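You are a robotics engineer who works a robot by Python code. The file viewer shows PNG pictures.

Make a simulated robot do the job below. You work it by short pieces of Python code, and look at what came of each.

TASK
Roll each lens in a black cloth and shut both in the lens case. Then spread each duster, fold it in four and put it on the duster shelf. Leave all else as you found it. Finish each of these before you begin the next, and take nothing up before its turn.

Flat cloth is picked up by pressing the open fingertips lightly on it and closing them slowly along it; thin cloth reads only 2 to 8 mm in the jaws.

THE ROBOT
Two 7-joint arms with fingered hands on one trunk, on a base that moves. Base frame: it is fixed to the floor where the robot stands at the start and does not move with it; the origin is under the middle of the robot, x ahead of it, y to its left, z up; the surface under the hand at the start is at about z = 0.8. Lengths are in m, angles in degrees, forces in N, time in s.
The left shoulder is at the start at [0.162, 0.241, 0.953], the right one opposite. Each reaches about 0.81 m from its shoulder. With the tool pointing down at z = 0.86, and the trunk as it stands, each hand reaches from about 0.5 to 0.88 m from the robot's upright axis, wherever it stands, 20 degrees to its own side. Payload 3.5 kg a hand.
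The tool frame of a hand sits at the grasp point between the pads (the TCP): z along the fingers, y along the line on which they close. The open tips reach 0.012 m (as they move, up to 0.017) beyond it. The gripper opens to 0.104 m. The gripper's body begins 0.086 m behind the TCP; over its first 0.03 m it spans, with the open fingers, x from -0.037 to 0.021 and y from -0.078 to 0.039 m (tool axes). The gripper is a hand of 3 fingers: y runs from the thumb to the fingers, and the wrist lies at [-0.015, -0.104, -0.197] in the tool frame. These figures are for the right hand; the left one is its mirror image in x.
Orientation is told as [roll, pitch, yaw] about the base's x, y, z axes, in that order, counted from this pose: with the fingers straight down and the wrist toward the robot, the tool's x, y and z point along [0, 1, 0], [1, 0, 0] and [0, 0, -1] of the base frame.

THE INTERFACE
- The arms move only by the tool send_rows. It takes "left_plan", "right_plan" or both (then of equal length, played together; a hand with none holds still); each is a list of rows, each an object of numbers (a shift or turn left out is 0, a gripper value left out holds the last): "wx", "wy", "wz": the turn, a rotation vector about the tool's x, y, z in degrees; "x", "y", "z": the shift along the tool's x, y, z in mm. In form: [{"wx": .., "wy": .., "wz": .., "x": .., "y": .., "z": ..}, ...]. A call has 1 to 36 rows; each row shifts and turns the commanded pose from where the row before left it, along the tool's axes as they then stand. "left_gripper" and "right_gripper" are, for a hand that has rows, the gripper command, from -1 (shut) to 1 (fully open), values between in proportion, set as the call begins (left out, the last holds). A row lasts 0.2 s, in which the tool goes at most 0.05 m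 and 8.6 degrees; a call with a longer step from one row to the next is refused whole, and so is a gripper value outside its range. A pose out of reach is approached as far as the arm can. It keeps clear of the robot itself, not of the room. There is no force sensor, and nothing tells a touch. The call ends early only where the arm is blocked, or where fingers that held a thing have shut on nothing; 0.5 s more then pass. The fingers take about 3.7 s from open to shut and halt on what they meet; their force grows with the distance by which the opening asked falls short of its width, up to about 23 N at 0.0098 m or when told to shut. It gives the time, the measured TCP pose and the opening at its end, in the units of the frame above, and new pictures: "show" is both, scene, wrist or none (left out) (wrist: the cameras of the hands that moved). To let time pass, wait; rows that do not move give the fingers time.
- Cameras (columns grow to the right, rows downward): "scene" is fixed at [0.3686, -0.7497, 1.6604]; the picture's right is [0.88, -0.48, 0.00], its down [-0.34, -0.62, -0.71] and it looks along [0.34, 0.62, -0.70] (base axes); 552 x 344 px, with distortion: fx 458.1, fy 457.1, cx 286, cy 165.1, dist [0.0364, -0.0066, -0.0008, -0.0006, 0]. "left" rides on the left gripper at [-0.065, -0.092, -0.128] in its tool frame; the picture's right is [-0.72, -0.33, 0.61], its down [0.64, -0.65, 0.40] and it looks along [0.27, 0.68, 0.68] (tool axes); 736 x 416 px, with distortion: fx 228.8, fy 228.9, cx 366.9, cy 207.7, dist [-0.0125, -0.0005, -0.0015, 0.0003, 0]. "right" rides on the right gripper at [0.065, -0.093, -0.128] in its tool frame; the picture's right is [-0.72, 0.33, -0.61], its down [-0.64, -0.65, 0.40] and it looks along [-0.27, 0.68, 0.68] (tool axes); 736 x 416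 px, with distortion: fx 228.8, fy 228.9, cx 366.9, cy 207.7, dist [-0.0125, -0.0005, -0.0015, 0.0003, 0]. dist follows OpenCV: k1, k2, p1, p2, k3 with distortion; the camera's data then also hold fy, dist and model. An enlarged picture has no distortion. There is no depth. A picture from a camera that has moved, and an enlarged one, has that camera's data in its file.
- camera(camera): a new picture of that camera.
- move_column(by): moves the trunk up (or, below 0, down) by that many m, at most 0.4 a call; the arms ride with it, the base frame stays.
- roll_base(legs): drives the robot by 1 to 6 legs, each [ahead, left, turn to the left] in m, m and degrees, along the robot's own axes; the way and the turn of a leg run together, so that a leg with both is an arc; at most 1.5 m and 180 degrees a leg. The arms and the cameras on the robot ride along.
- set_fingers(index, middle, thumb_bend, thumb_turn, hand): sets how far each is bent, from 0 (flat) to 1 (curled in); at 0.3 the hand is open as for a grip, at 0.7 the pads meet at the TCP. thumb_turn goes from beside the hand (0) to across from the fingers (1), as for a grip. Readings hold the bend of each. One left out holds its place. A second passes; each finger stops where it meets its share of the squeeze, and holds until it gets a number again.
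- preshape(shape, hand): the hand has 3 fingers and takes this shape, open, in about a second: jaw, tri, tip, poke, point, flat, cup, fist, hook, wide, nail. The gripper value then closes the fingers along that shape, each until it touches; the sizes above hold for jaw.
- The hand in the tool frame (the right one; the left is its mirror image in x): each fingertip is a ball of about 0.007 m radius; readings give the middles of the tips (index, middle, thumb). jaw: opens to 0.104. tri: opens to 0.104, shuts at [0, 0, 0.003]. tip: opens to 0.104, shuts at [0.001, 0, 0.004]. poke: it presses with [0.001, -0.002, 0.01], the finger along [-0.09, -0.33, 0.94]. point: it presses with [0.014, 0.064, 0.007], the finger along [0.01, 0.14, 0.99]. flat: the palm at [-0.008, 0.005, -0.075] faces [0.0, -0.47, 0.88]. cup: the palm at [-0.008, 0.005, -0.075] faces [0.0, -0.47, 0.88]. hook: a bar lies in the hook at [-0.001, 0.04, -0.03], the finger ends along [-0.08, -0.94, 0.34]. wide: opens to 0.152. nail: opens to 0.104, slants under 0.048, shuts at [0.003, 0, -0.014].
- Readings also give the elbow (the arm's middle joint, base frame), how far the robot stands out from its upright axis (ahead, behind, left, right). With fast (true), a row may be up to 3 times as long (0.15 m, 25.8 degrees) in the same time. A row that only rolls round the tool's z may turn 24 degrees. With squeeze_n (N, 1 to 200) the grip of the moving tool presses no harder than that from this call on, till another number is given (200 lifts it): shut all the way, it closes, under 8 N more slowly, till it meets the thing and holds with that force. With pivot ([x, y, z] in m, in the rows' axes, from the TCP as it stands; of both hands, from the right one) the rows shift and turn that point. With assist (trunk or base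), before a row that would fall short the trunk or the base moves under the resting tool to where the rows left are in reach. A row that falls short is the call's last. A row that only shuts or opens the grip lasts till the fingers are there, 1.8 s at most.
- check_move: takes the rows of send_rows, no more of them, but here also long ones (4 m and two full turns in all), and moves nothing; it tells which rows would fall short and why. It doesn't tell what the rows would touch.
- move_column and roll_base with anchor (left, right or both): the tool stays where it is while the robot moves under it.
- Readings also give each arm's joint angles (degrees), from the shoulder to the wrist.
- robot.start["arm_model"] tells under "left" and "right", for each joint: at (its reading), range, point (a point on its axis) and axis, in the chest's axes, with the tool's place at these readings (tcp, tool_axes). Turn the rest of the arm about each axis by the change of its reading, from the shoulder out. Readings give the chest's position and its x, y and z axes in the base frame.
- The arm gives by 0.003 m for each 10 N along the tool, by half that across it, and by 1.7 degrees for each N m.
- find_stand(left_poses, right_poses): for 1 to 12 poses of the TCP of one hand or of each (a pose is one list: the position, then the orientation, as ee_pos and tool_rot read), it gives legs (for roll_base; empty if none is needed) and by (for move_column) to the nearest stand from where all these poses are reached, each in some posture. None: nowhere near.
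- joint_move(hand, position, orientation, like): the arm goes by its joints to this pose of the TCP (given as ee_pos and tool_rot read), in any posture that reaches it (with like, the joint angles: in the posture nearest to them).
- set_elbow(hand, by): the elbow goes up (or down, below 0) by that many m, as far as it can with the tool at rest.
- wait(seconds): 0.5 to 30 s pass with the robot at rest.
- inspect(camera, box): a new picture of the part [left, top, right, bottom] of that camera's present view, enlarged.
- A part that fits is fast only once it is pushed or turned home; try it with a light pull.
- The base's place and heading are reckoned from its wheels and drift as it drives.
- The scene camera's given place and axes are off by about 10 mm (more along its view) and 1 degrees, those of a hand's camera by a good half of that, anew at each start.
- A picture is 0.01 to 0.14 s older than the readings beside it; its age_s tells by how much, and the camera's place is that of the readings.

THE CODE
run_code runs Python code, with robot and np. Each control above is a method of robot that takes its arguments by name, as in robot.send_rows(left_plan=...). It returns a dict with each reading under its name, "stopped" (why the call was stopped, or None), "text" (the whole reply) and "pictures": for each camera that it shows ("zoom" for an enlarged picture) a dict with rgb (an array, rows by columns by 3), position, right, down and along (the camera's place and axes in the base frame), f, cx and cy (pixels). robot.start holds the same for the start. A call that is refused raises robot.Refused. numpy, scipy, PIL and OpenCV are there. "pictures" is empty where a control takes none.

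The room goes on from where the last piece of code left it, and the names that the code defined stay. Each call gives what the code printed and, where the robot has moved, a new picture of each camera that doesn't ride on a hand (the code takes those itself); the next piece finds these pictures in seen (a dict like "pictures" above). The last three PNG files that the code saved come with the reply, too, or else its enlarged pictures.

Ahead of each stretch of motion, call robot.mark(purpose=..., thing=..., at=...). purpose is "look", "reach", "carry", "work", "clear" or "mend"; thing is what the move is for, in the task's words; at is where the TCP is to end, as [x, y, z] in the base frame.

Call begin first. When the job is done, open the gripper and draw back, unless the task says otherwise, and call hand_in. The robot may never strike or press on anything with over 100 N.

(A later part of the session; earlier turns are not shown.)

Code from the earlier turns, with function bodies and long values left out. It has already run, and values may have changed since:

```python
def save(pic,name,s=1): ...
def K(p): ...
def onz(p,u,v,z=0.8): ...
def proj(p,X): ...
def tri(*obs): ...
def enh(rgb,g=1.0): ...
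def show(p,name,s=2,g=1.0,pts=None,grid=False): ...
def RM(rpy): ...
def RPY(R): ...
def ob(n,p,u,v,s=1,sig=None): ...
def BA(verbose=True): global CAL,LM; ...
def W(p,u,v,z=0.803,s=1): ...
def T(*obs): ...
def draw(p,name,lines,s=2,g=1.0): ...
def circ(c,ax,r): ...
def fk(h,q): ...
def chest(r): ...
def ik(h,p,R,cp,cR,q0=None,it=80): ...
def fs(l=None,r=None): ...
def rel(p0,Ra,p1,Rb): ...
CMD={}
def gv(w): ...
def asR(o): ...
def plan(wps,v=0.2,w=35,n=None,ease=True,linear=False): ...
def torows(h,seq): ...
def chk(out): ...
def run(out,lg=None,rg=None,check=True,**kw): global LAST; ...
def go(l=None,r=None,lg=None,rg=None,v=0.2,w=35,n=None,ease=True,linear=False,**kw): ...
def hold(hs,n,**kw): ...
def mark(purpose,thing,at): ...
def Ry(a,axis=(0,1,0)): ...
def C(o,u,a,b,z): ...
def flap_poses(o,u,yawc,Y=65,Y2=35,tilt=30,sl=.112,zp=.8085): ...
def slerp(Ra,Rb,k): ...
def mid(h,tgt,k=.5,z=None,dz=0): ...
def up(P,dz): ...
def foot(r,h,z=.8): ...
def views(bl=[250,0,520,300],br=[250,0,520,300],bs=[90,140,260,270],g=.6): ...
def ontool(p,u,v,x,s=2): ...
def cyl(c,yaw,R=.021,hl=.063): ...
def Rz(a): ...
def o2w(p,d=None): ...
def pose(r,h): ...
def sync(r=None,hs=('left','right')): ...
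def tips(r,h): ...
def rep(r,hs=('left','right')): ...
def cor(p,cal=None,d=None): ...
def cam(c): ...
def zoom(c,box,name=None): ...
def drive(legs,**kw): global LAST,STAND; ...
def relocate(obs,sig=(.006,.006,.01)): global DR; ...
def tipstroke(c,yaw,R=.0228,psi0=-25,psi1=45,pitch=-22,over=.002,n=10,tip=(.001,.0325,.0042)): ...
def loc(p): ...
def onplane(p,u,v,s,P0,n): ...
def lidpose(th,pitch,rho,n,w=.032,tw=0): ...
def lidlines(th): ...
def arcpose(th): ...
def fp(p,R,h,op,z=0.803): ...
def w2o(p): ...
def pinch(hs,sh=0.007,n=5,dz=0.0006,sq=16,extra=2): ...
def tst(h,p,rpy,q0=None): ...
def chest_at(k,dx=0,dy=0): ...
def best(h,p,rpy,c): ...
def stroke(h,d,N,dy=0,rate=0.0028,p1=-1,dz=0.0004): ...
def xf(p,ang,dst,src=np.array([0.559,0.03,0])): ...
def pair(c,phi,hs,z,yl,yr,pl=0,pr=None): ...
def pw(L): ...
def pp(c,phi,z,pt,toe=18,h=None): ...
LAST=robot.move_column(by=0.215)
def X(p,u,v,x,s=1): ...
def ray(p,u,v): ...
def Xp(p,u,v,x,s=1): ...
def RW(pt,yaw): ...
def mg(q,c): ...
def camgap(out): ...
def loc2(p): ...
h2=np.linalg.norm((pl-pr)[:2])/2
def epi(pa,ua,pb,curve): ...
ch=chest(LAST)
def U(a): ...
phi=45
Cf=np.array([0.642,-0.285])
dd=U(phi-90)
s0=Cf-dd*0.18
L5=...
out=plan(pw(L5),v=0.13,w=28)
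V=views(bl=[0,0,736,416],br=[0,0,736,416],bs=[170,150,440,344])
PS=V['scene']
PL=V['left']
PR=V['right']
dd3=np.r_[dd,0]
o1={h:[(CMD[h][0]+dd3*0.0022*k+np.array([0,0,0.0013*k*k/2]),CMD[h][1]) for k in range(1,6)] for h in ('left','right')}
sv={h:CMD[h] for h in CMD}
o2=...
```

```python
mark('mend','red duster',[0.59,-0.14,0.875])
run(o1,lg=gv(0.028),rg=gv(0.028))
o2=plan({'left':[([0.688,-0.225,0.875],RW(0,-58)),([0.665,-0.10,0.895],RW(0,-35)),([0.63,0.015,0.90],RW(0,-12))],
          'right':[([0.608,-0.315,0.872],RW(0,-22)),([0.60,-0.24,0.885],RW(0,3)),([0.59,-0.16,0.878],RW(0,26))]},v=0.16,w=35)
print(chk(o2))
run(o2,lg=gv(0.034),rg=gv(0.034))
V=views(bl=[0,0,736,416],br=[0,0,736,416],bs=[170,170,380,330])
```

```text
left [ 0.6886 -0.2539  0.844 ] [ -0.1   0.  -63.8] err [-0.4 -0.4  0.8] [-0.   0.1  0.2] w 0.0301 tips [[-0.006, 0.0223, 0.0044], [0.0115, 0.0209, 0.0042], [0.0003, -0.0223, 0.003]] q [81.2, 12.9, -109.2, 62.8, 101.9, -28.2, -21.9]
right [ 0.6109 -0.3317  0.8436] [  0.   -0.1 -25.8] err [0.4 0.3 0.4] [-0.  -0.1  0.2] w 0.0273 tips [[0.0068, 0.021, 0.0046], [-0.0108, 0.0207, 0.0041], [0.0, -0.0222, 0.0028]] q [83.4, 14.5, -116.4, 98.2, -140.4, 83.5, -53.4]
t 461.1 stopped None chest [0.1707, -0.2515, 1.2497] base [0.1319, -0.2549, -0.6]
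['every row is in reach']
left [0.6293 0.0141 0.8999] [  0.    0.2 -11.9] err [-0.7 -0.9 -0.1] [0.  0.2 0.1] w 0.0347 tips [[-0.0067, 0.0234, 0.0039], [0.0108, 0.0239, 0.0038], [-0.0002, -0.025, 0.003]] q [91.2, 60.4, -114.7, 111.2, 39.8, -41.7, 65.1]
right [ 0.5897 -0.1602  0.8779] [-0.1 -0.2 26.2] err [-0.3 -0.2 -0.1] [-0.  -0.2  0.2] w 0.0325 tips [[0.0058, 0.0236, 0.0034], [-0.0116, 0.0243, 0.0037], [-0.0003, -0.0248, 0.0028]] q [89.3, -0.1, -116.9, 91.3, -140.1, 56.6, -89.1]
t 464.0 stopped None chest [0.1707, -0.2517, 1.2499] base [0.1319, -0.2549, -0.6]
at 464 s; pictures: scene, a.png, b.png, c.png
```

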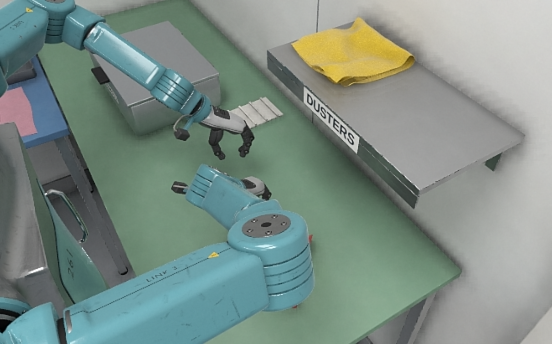

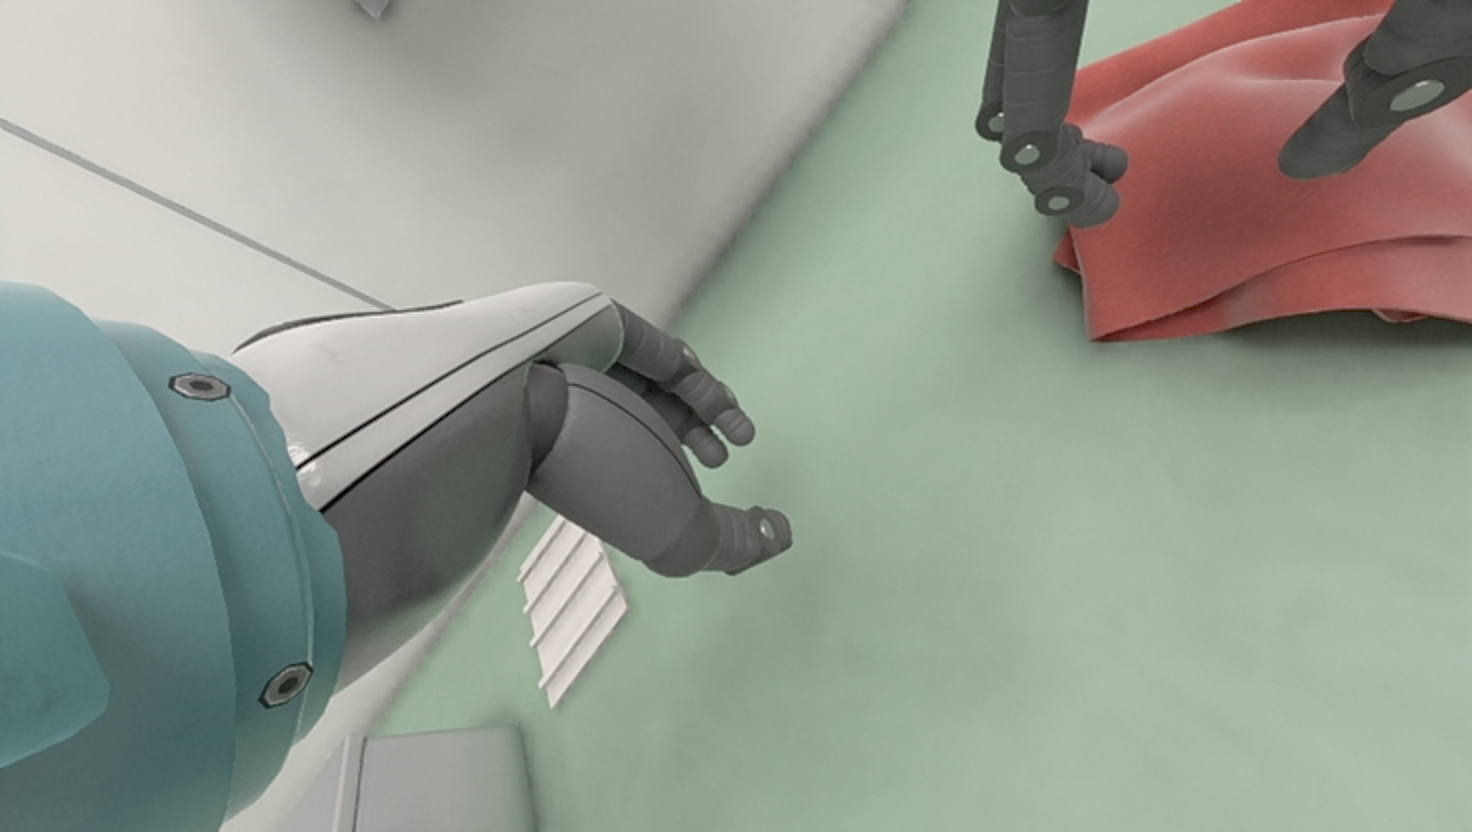

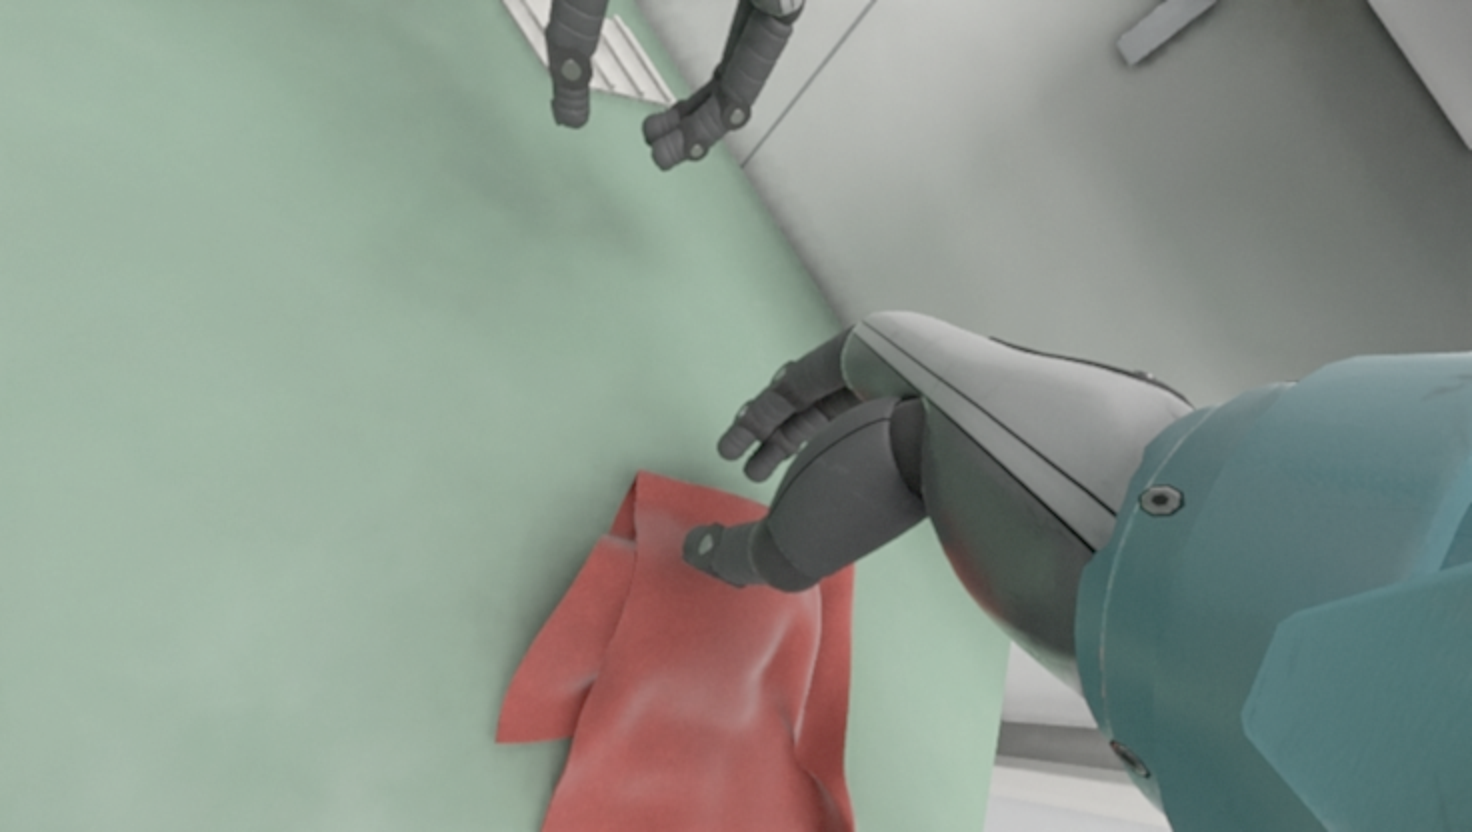

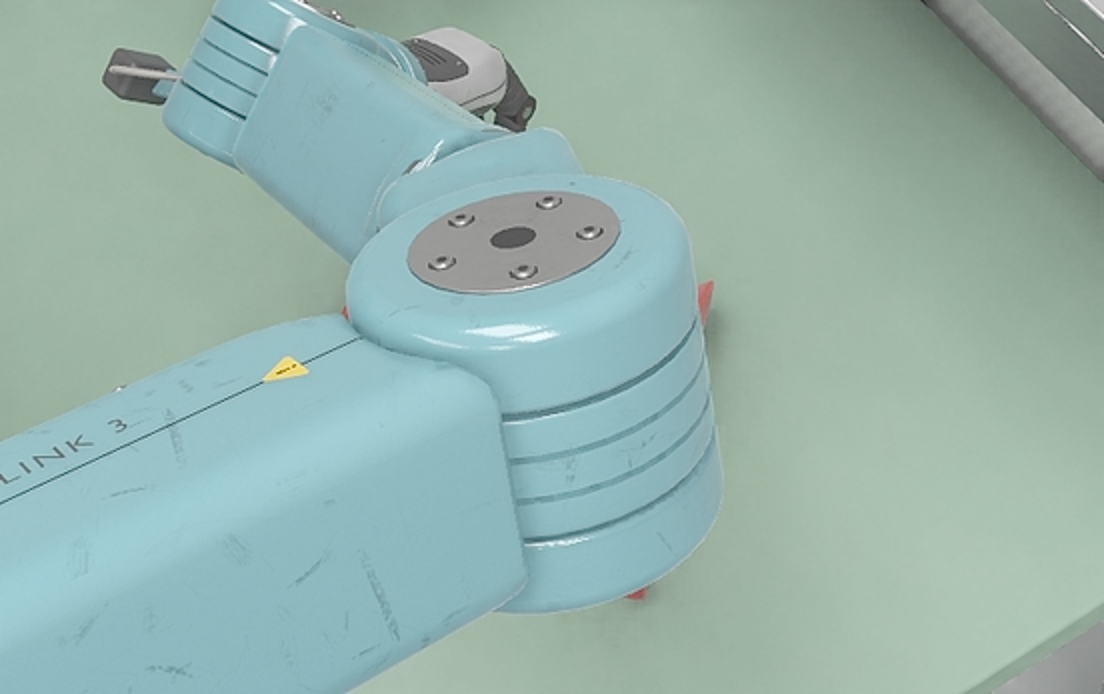

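```python
PL=V['left'];PR=V['right']
print('Ctop',T((PL,1093,341,2),(PR,639,471,2)))
print('C2',W(PL,1056,263,0.805,2),W(PL,1056,263,0.812,2))
za=zoom('left',[500,60,736,200]);show(za,'a.png',2,0.6)
zb=zoom('right',[235,220,440,390]);show(zb,'b.png',2,0.6)
```

```text
Ctop (array([ 0.6037, -0.1302,  0.8048]), [0.0003, 0.0003])
C2 [ 0.6434 -0.1616  0.805 ] [ 0.6396 -0.1574  0.812 ]
at 464 s; pictures: a.png, b.png
```

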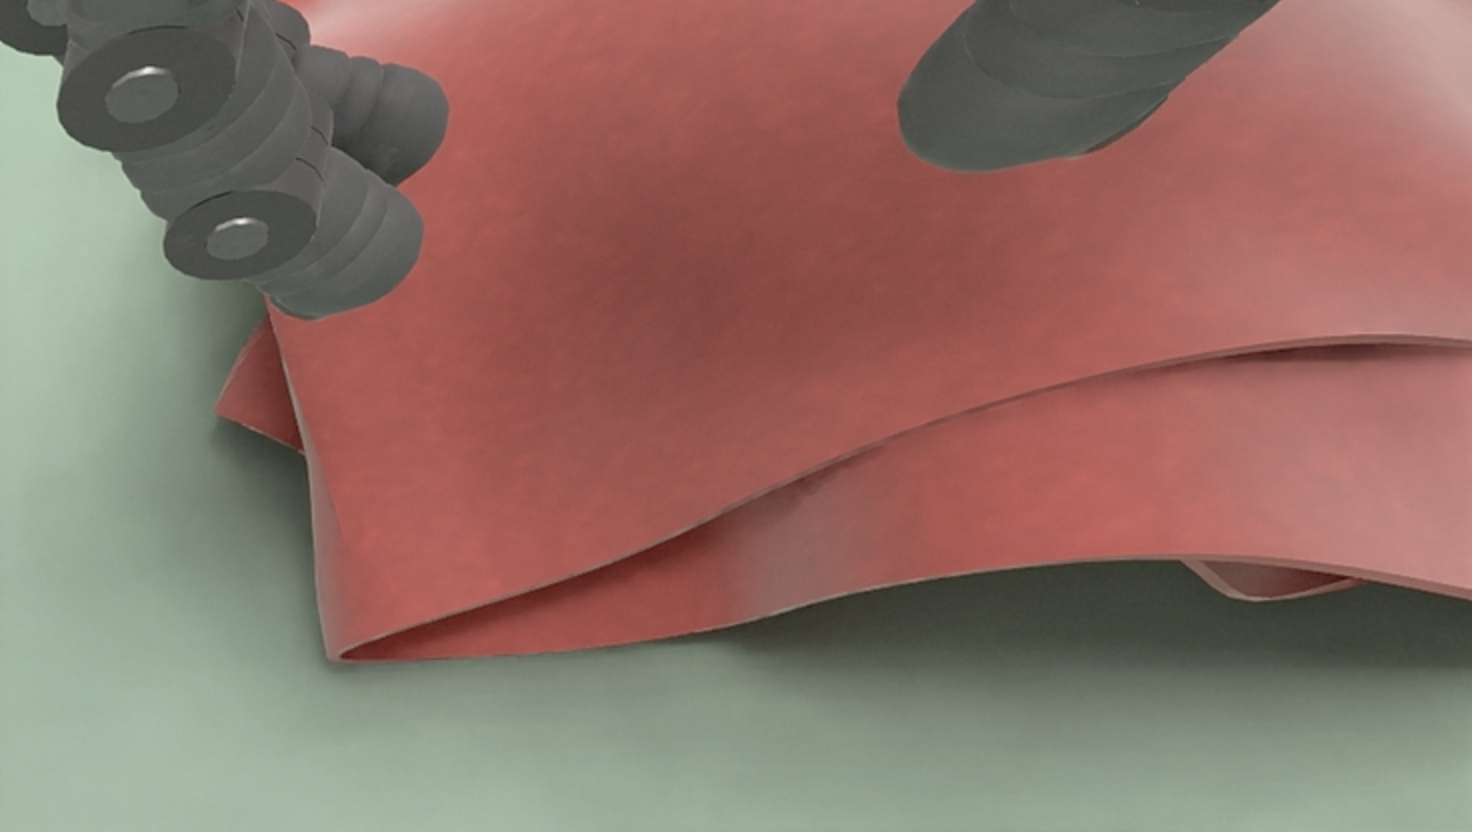

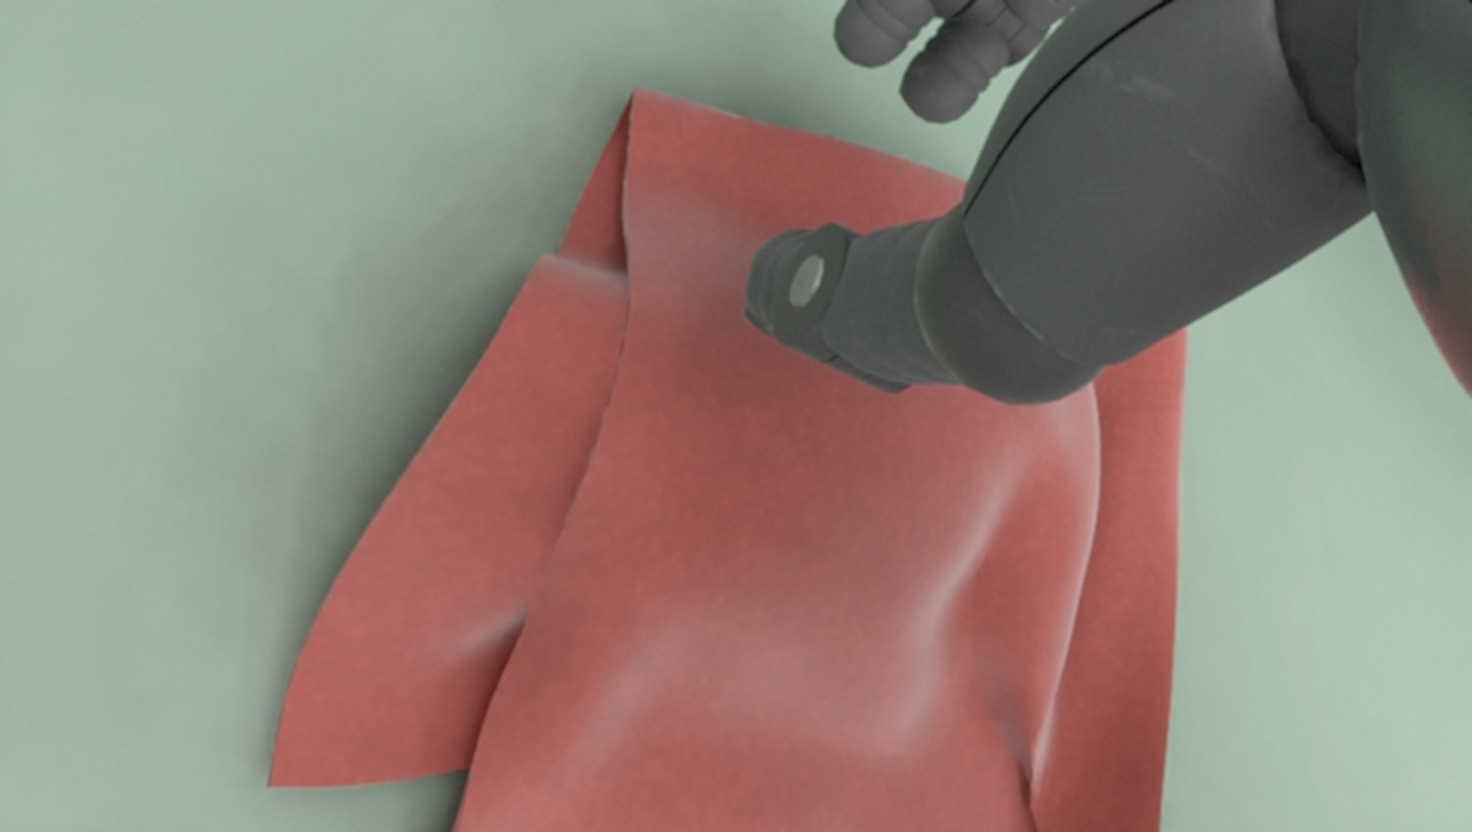

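```python
tip=T((za,335,658,2),(zb,636,88,2))[0];print(tip)
print('fold',[W(zb,*uv,z,2) for uv,z in [((740,115),0.807),((850,143),0.811),((965,182),0.815)]],[W(za,*uv,z,2) for uv,z in [((315,540),0.807),((300,430),0.811),((268,300),0.815)]])
topR=[(632,110),(622,190),(628,260),(625,340),(600,440),(560,540),(520,625)]
for ua in [(500,600),(700,525),(900,437),(1100,375)]: print('top end',epi(za,ua,zb,topR))
lowR=[(625,110),(590,180),(560,250),(545,256),(500,330),(420,450),(350,560),(300,650)]
for ua in [(550,652),(740,622),(900,580),(1100,556),(1300,570)]: print('low end',epi(za,ua,zb,lowR))
print('pleat under',W(za,1250,598,0.803,2))
```

```text
[ 0.604  -0.1295  0.8055]
fold [array([ 0.6239, -0.1463,  0.807 ]), array([ 0.6451, -0.1657,  0.811 ]), array([ 0.6683, -0.1899,  0.815 ])] [array([ 0.6177, -0.1452,  0.807 ]), array([ 0.6299, -0.1597,  0.811 ]), array([ 0.6475, -0.1777,  0.815 ])]
top end (array([ 0.5892, -0.14  ,  0.8162]), 0.0)
top end (array([ 0.5734, -0.1467,  0.8337]), 0.0)
top end (array([ 0.564 , -0.1592,  0.8386]), 0.0)
top end (array([ 0.5554, -0.1712,  0.8373]), 0.0)
low end (array([ 0.5848, -0.1434,  0.8003]), 0.0001)
low end (array([ 0.569 , -0.1508,  0.8085]), 0.0)
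low end (array([ 0.5569, -0.1505,  0.8267]), 0.0)
low end (array([ 0.5453, -0.1552,  0.8319]), 0.0)
low end (array([ 0.5343, -0.1612,  0.8276]), 0.0001)
pleat under [ 0.537  -0.1731  0.803 ]
at 464 s; pictures: none, as the robot has not moved
```

```python
P=tip[:2]+U(-45)*0.017+U(-135)*0.026
mark('mend','red duster',[P[0],P[1],0.8105])
out=plan({'right':[(np.r_[P,0.845],RW(0,33)),(np.r_[P,0.8105],RW(0,35))]},v=0.07,w=20)
print(P,len(out['right']),chk(out))
run(out,rg=gv(0.027))
V=views(bl=[480,0,736,220],br=[235,180,440,390])
```

```text
[ 0.5977 -0.1599] 7 ['every row is in reach']
right [ 0.5975 -0.1592  0.8137] [-0.1  0.2 35. ] err [-0.2  0.7  3.2] [-0.2  0.1  0. ] w 0.0267 tips [[0.0059, 0.0202, 0.0041], [-0.0109, 0.0193, 0.004], [0.0, -0.0222, 0.0026]] q [80.1, -0.2, -118.4, 79.9, -144.9, 44.5, -100.2]
t 465.9 stopped None chest [0.1699, -0.2515, 1.2499] base [0.1318, -0.2549, -0.6]
at 466 s; pictures: scene, a.png, b.png, c.png
```

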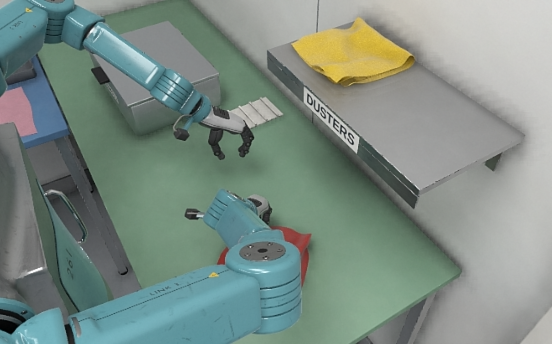

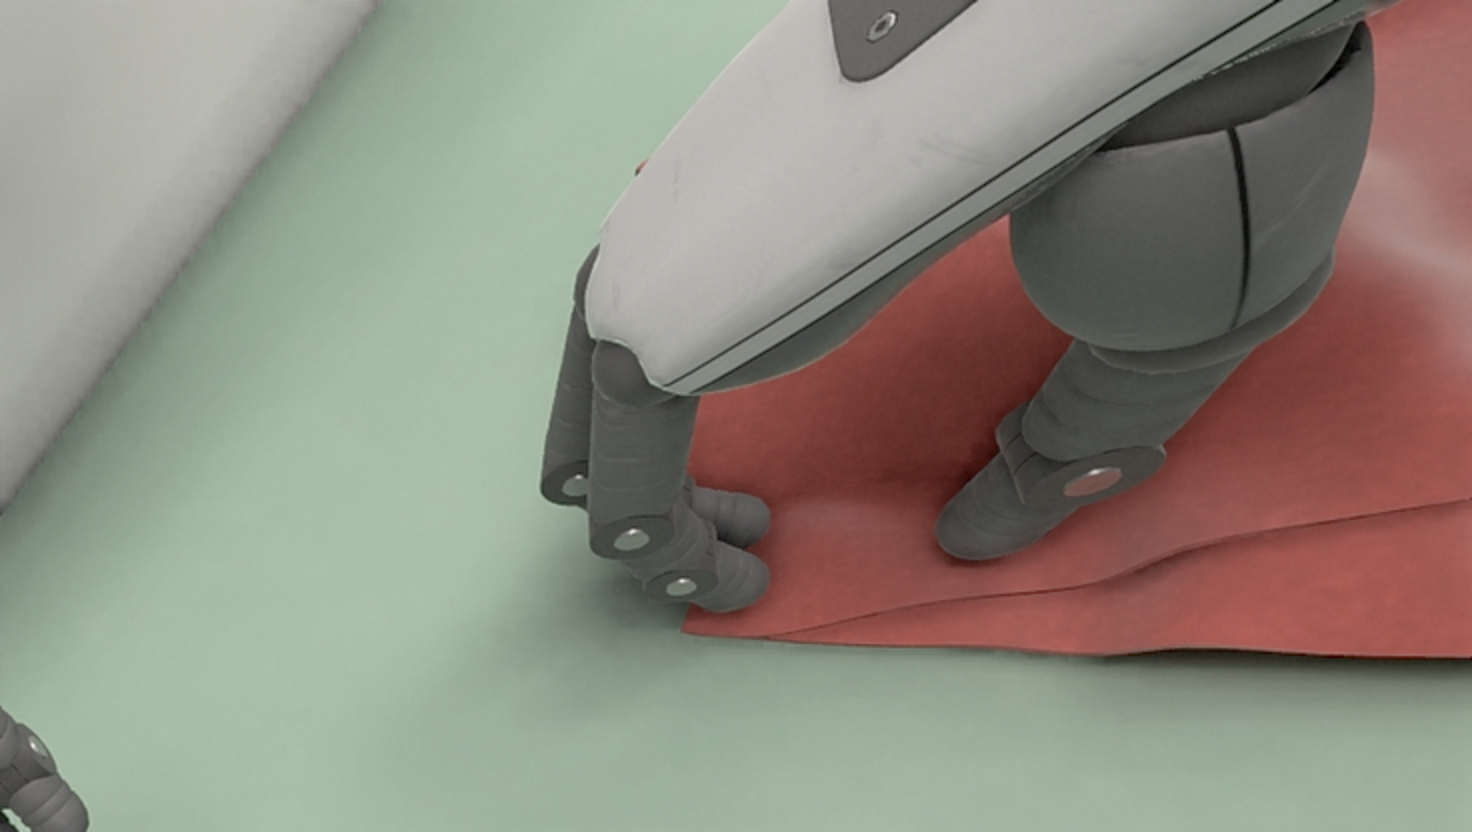

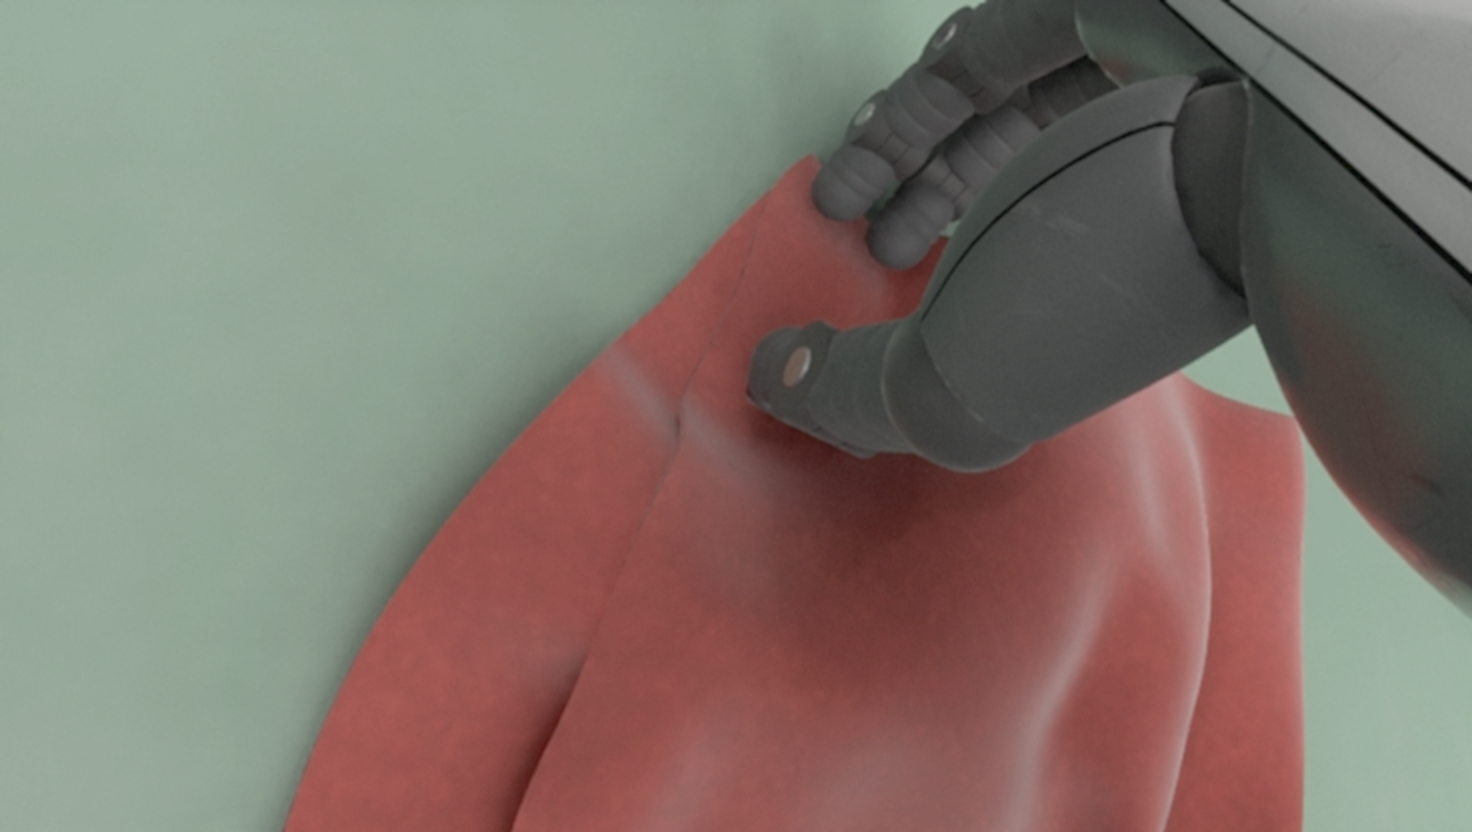

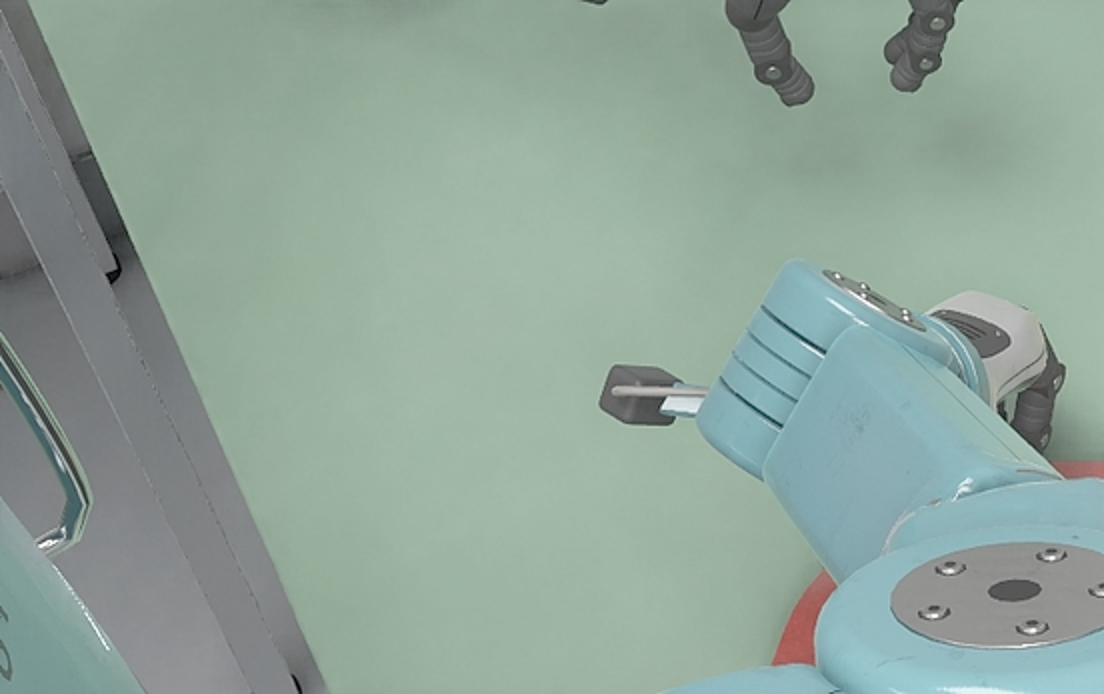

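```python
pinch(['right'],sh=0.006,n=6,dz=0,extra=2)
t=LAST['right_fingertips'];print('gap',t[0][1]-t[2][1],t[1][1]-t[2][1])
if t[2][1]<-0.006:
    mark('mend','red duster',[0.625,-0.2,0.905])
    out=plan({'right':[([0.606,-0.163,0.845],RW(0,35)),([0.628,-0.20,0.905],RW(0,33))]},v=0.1,w=20)
    print(chk(out));run(out)
V=views(bl=[0,0,736,416],br=[0,0,736,416],bs=[170,170,380,330])
```

```text
right [ 0.6019 -0.1562  0.8142] [-0.2  0.  35.1] err [-0.7  0.3  3.7] [-0.2 -0.1  0.1] w 0.0 tips [[0.005, 0.0015, 0.0037], [-0.0105, 0.0051, 0.0045], [0.001, -0.013, 0.0032]] q [80.1, -0.9, -118.4, 78.5, -144.2, 44.0, -100.9]
t 469.3 stopped None chest [0.1699, -0.2518, 1.2498] base [0.1319, -0.2549, -0.6]
gap 0.014499999999999999 0.018099999999999998
['every row is in reach']
right [ 0.6277 -0.1999  0.9054] [ 0.3  0.  33.2] err [-0.3  0.1  0.4] [0.3 0.2 0.2] w 0.0 tips [[0.0049, 0.0034, 0.0044], [-0.0105, 0.0051, 0.0045], [0.0012, -0.0116, 0.0029]] q [93.0, 9.4, -115.0, 92.5, -133.8, 47.1, -104.9]
t 471.3 stopped None chest [0.1706, -0.2515, 1.2498] base [0.1319, -0.2549, -0.6]
at 472 s; pictures: scene, a.png, b.png, c.png
```

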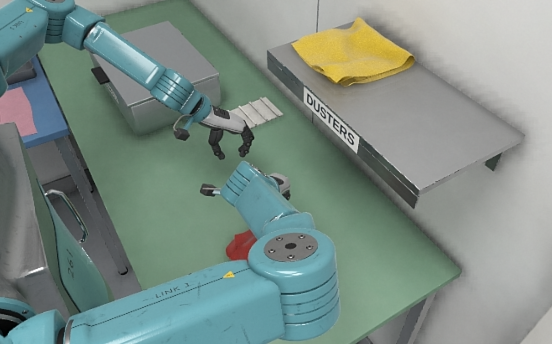

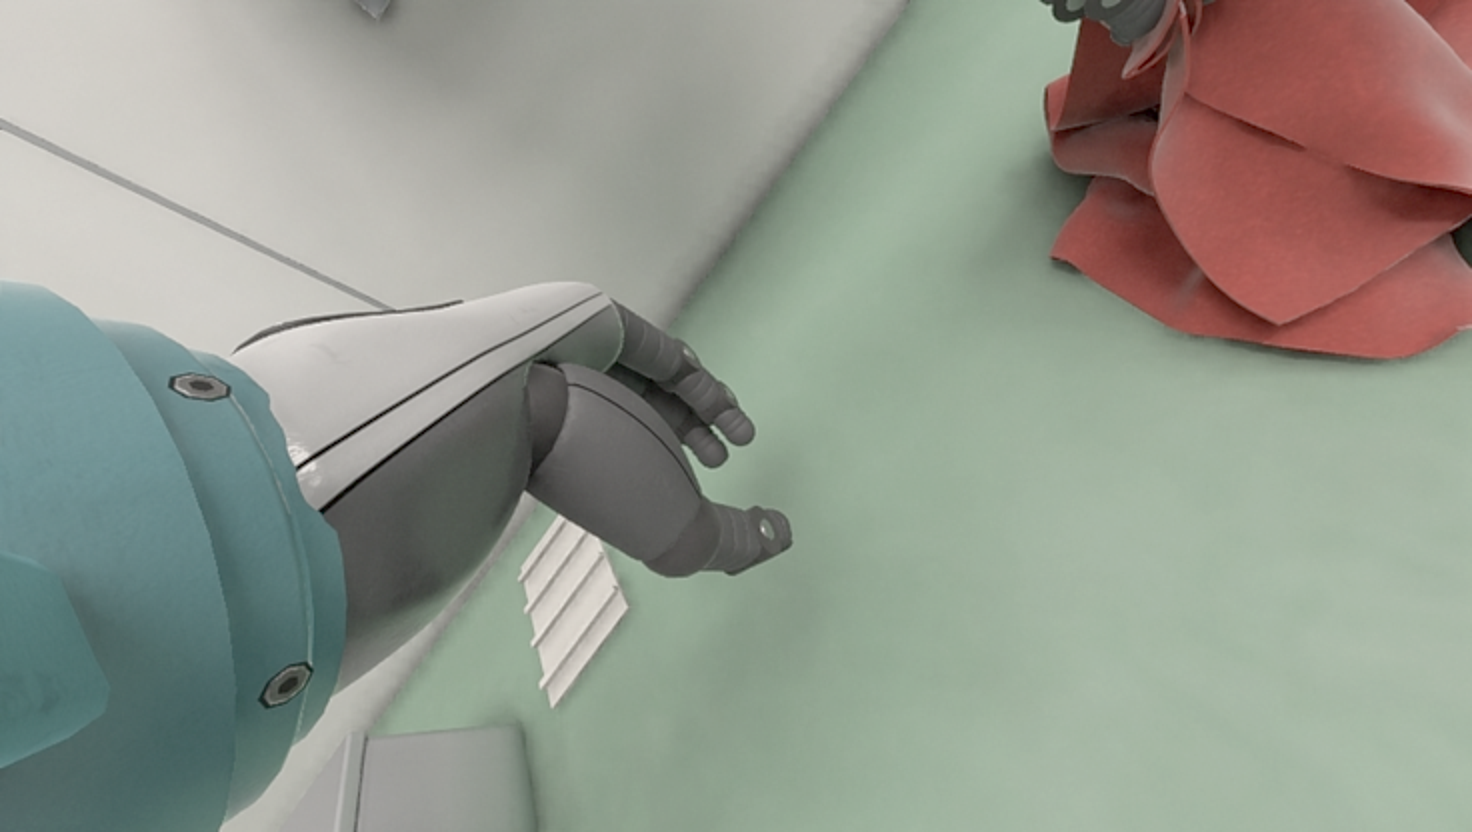

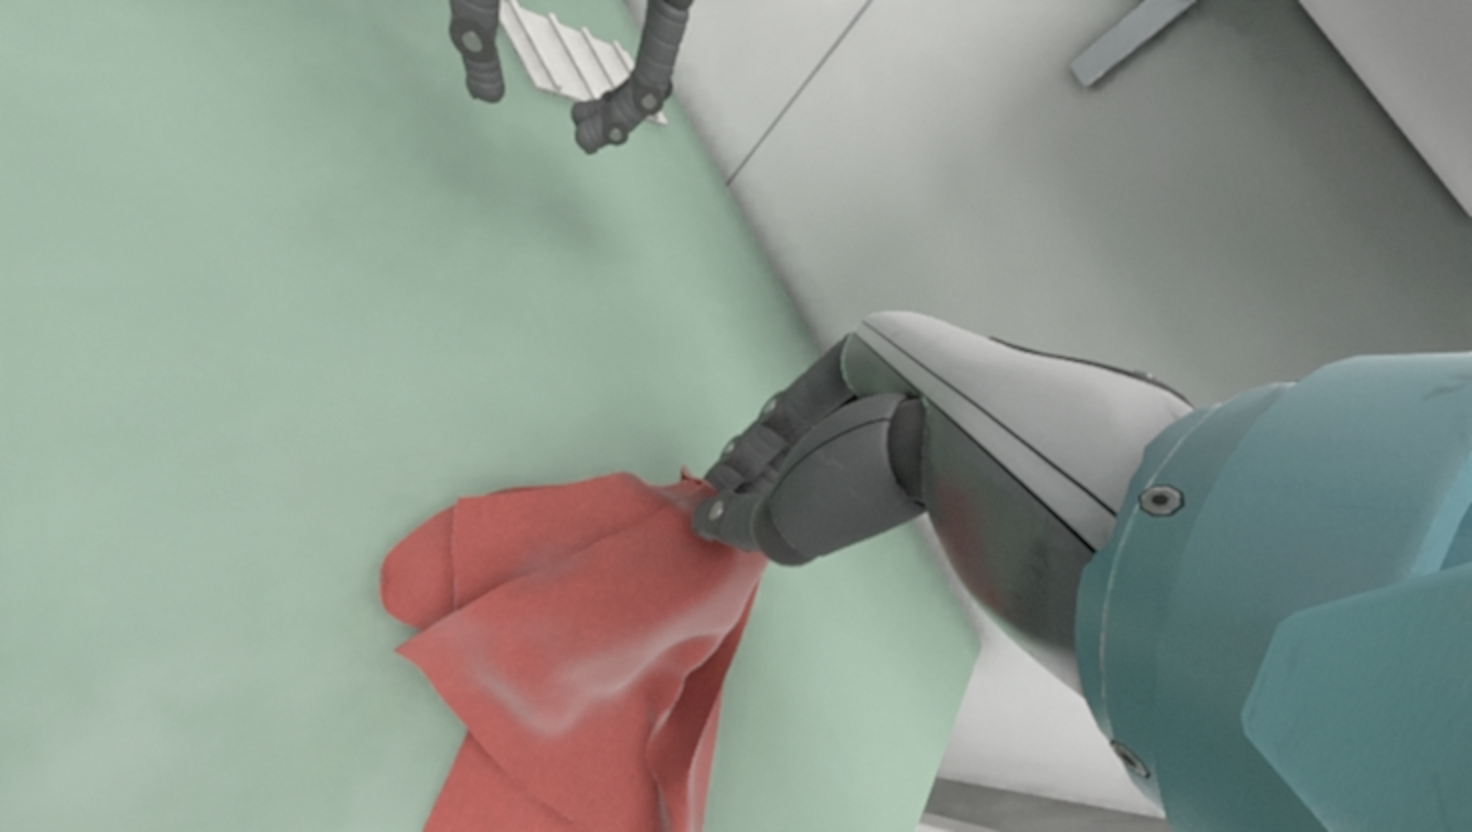

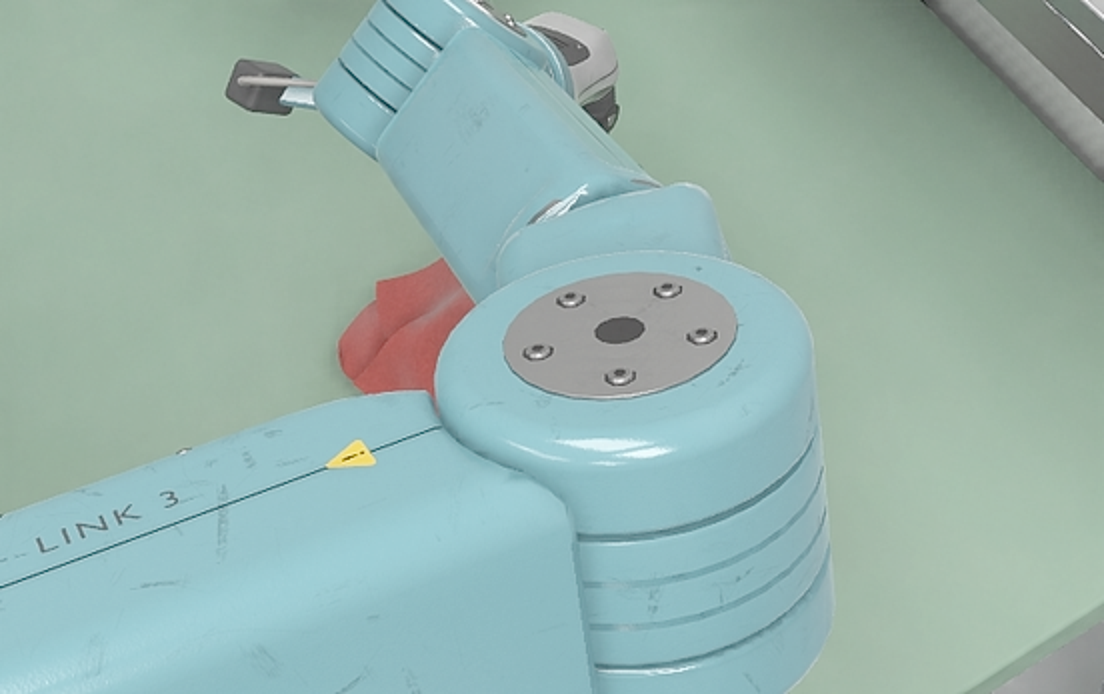

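```python
mark('mend','red duster',[0.735,-0.37,0.895])
out=plan({'left':[([0.63,-0.03,0.897],RW(0,0)),([0.63,-0.10,0.888],RW(0,16)),([0.632,-0.165,0.872],RW(0,28))],
          'right':[([0.665,-0.255,0.945],RW(0,33)),([0.705,-0.32,0.935],RW(0,33)),([0.737,-0.372,0.893],RW(0,33))]},v=0.11,w=25)
print(len(out['left']),chk(out),camgap(out))
run(out,lg=gv(0.028))
V=views(bl=[0,0,736,416],br=[0,0,736,416],bs=[190,160,420,344])
```

```text
13 ['every row is in reach'] [0.168, 0.167, 0.167, 0.165, 0.161, 0.155, 0.148, 0.14, 0.133, 0.126, 0.117, 0.111, 0.108]
left [ 0.6309 -0.1657  0.8719] [ 0.1  0.2 27.8] err [-1.1 -0.7 -0.1] [-0.   0.2 -0.2] w 0.0285 tips [[-0.0058, 0.0202, 0.0039], [0.0108, 0.0213, 0.0039], [-0.0005, -0.0228, 0.0031]] q [77.3, 19.3, -102.2, 97.6, 35.8, -89.6, 114.9]
right [ 0.7375 -0.3717  0.8931] [ 0.  -0.3 33.2] err [0.5 0.3 0.1] [ 0.2 -0.3  0.2] w 0.0 tips [[0.0049, 0.0034, 0.0044], [-0.0105, 0.0051, 0.0045], [0.0012, -0.0116, 0.0029]] q [94.5, 26.3, -121.1, 76.9, -106.7, 24.9, -145.4]
t 474.6 stopped None chest [0.1705, -0.2515, 1.2506] base [0.1319, -0.2549, -0.6]
at 475 s; pictures: scene, a.png, b.png, c.png
```

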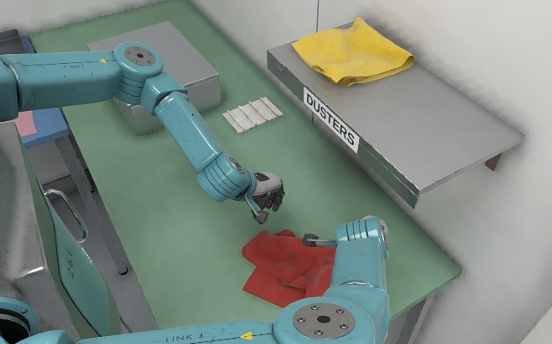

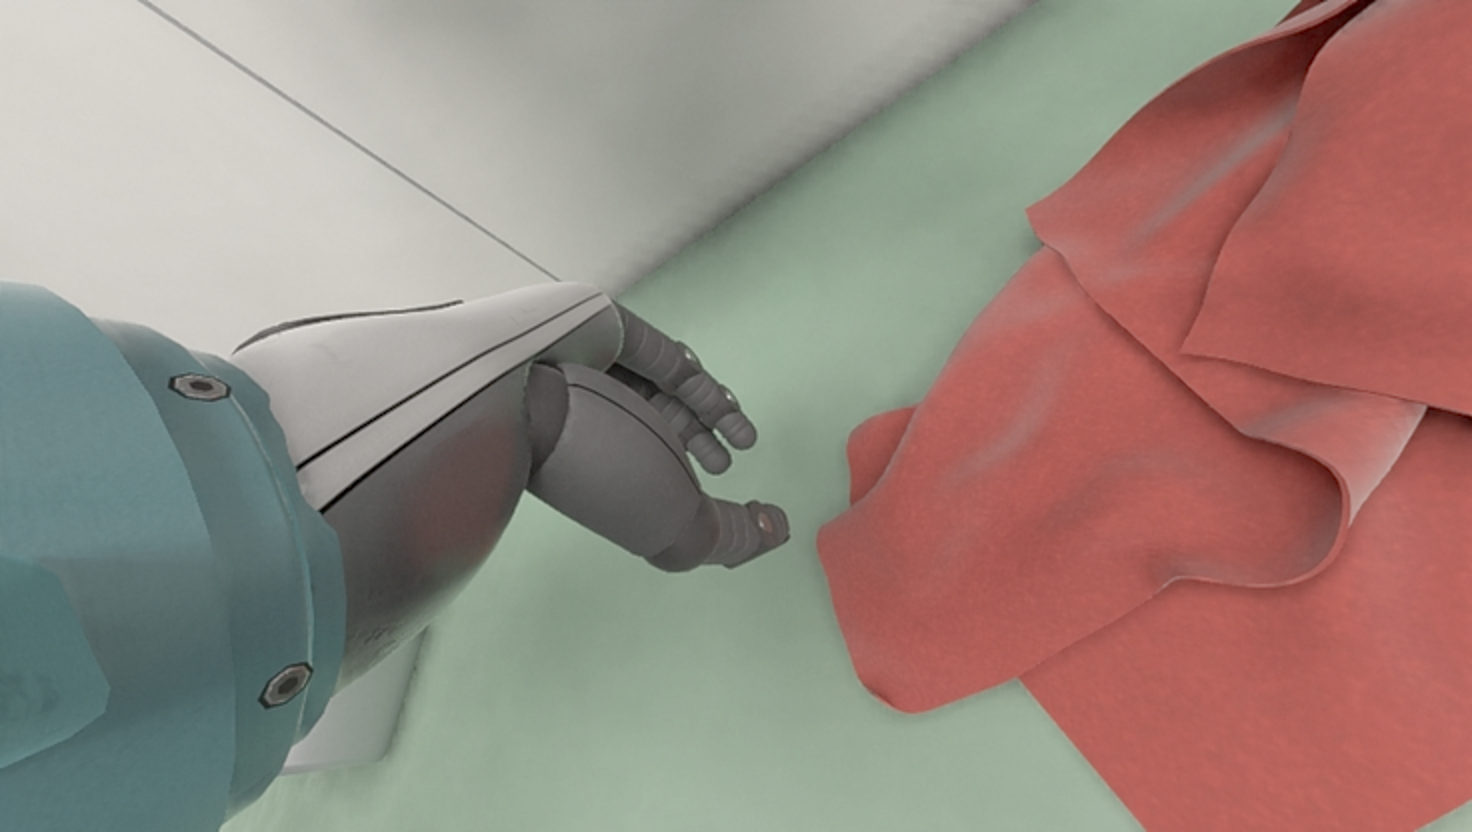

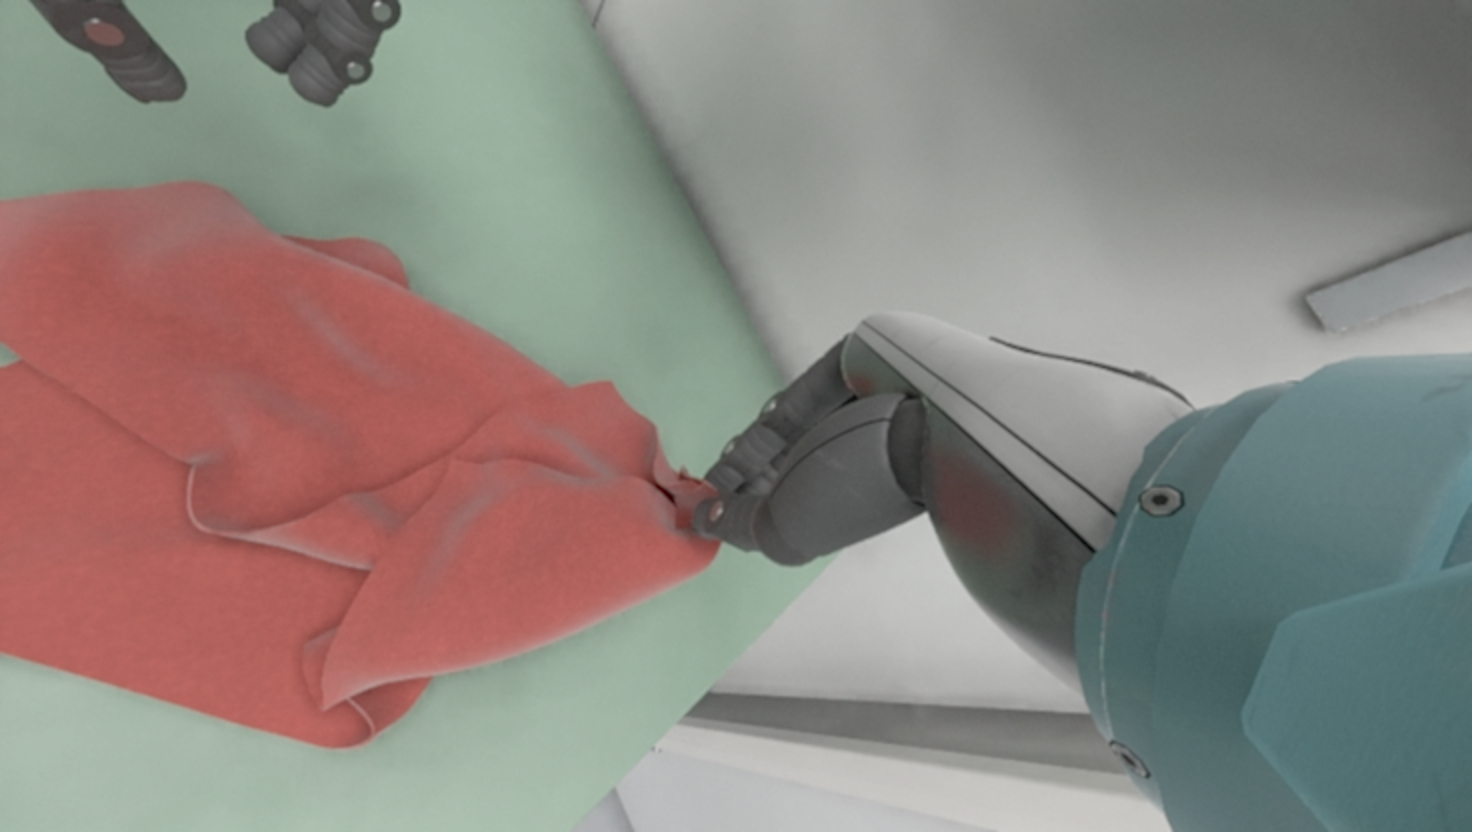

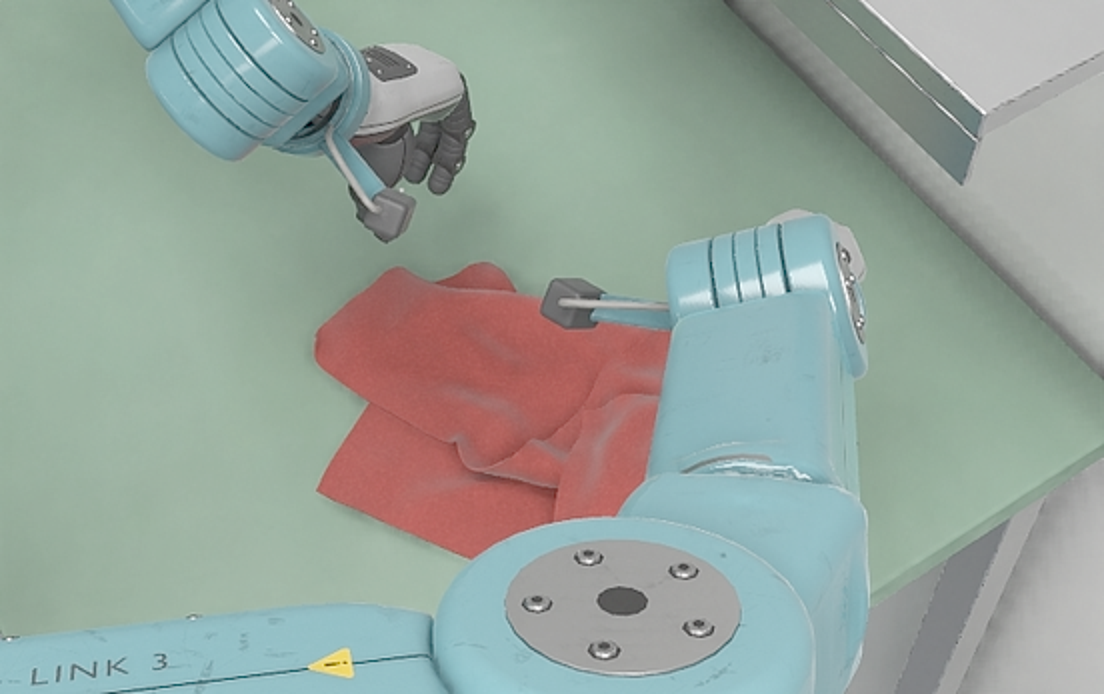

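```python
PS=V['scene'];PL=V['left'];PR=V['right']
print('tab',W(PS,487,262,0.808,2),W(PL,850,435,0.808,2),W(PR,375,240,0.808,2))
print('lobe',W(PS,398,266,0.808,2),W(PS,315,350,0.805,2),'outer far corner',W(PS,316,491,0.802,2))
za=zoom('left',[385,160,525,290]);show(za,'a.png',2,0.6)
zb=zoom('right',[60,70,260,190]);show(zb,'b.png',2,0.6)
zc=zoom('scene',[235,215,315,285]);show(zc,'c.png',2,0.6)
```

```text
tab [ 0.672  -0.1842  0.808 ] [ 0.6704 -0.184   0.808 ] [ 0.6687 -0.1827  0.808 ]
lobe [ 0.6234 -0.1605  0.808 ] [ 0.5547 -0.1886  0.805 ] outer far corner [ 0.5171 -0.2699  0.802 ]
at 475 s; pictures: a.png, b.png, c.png
```

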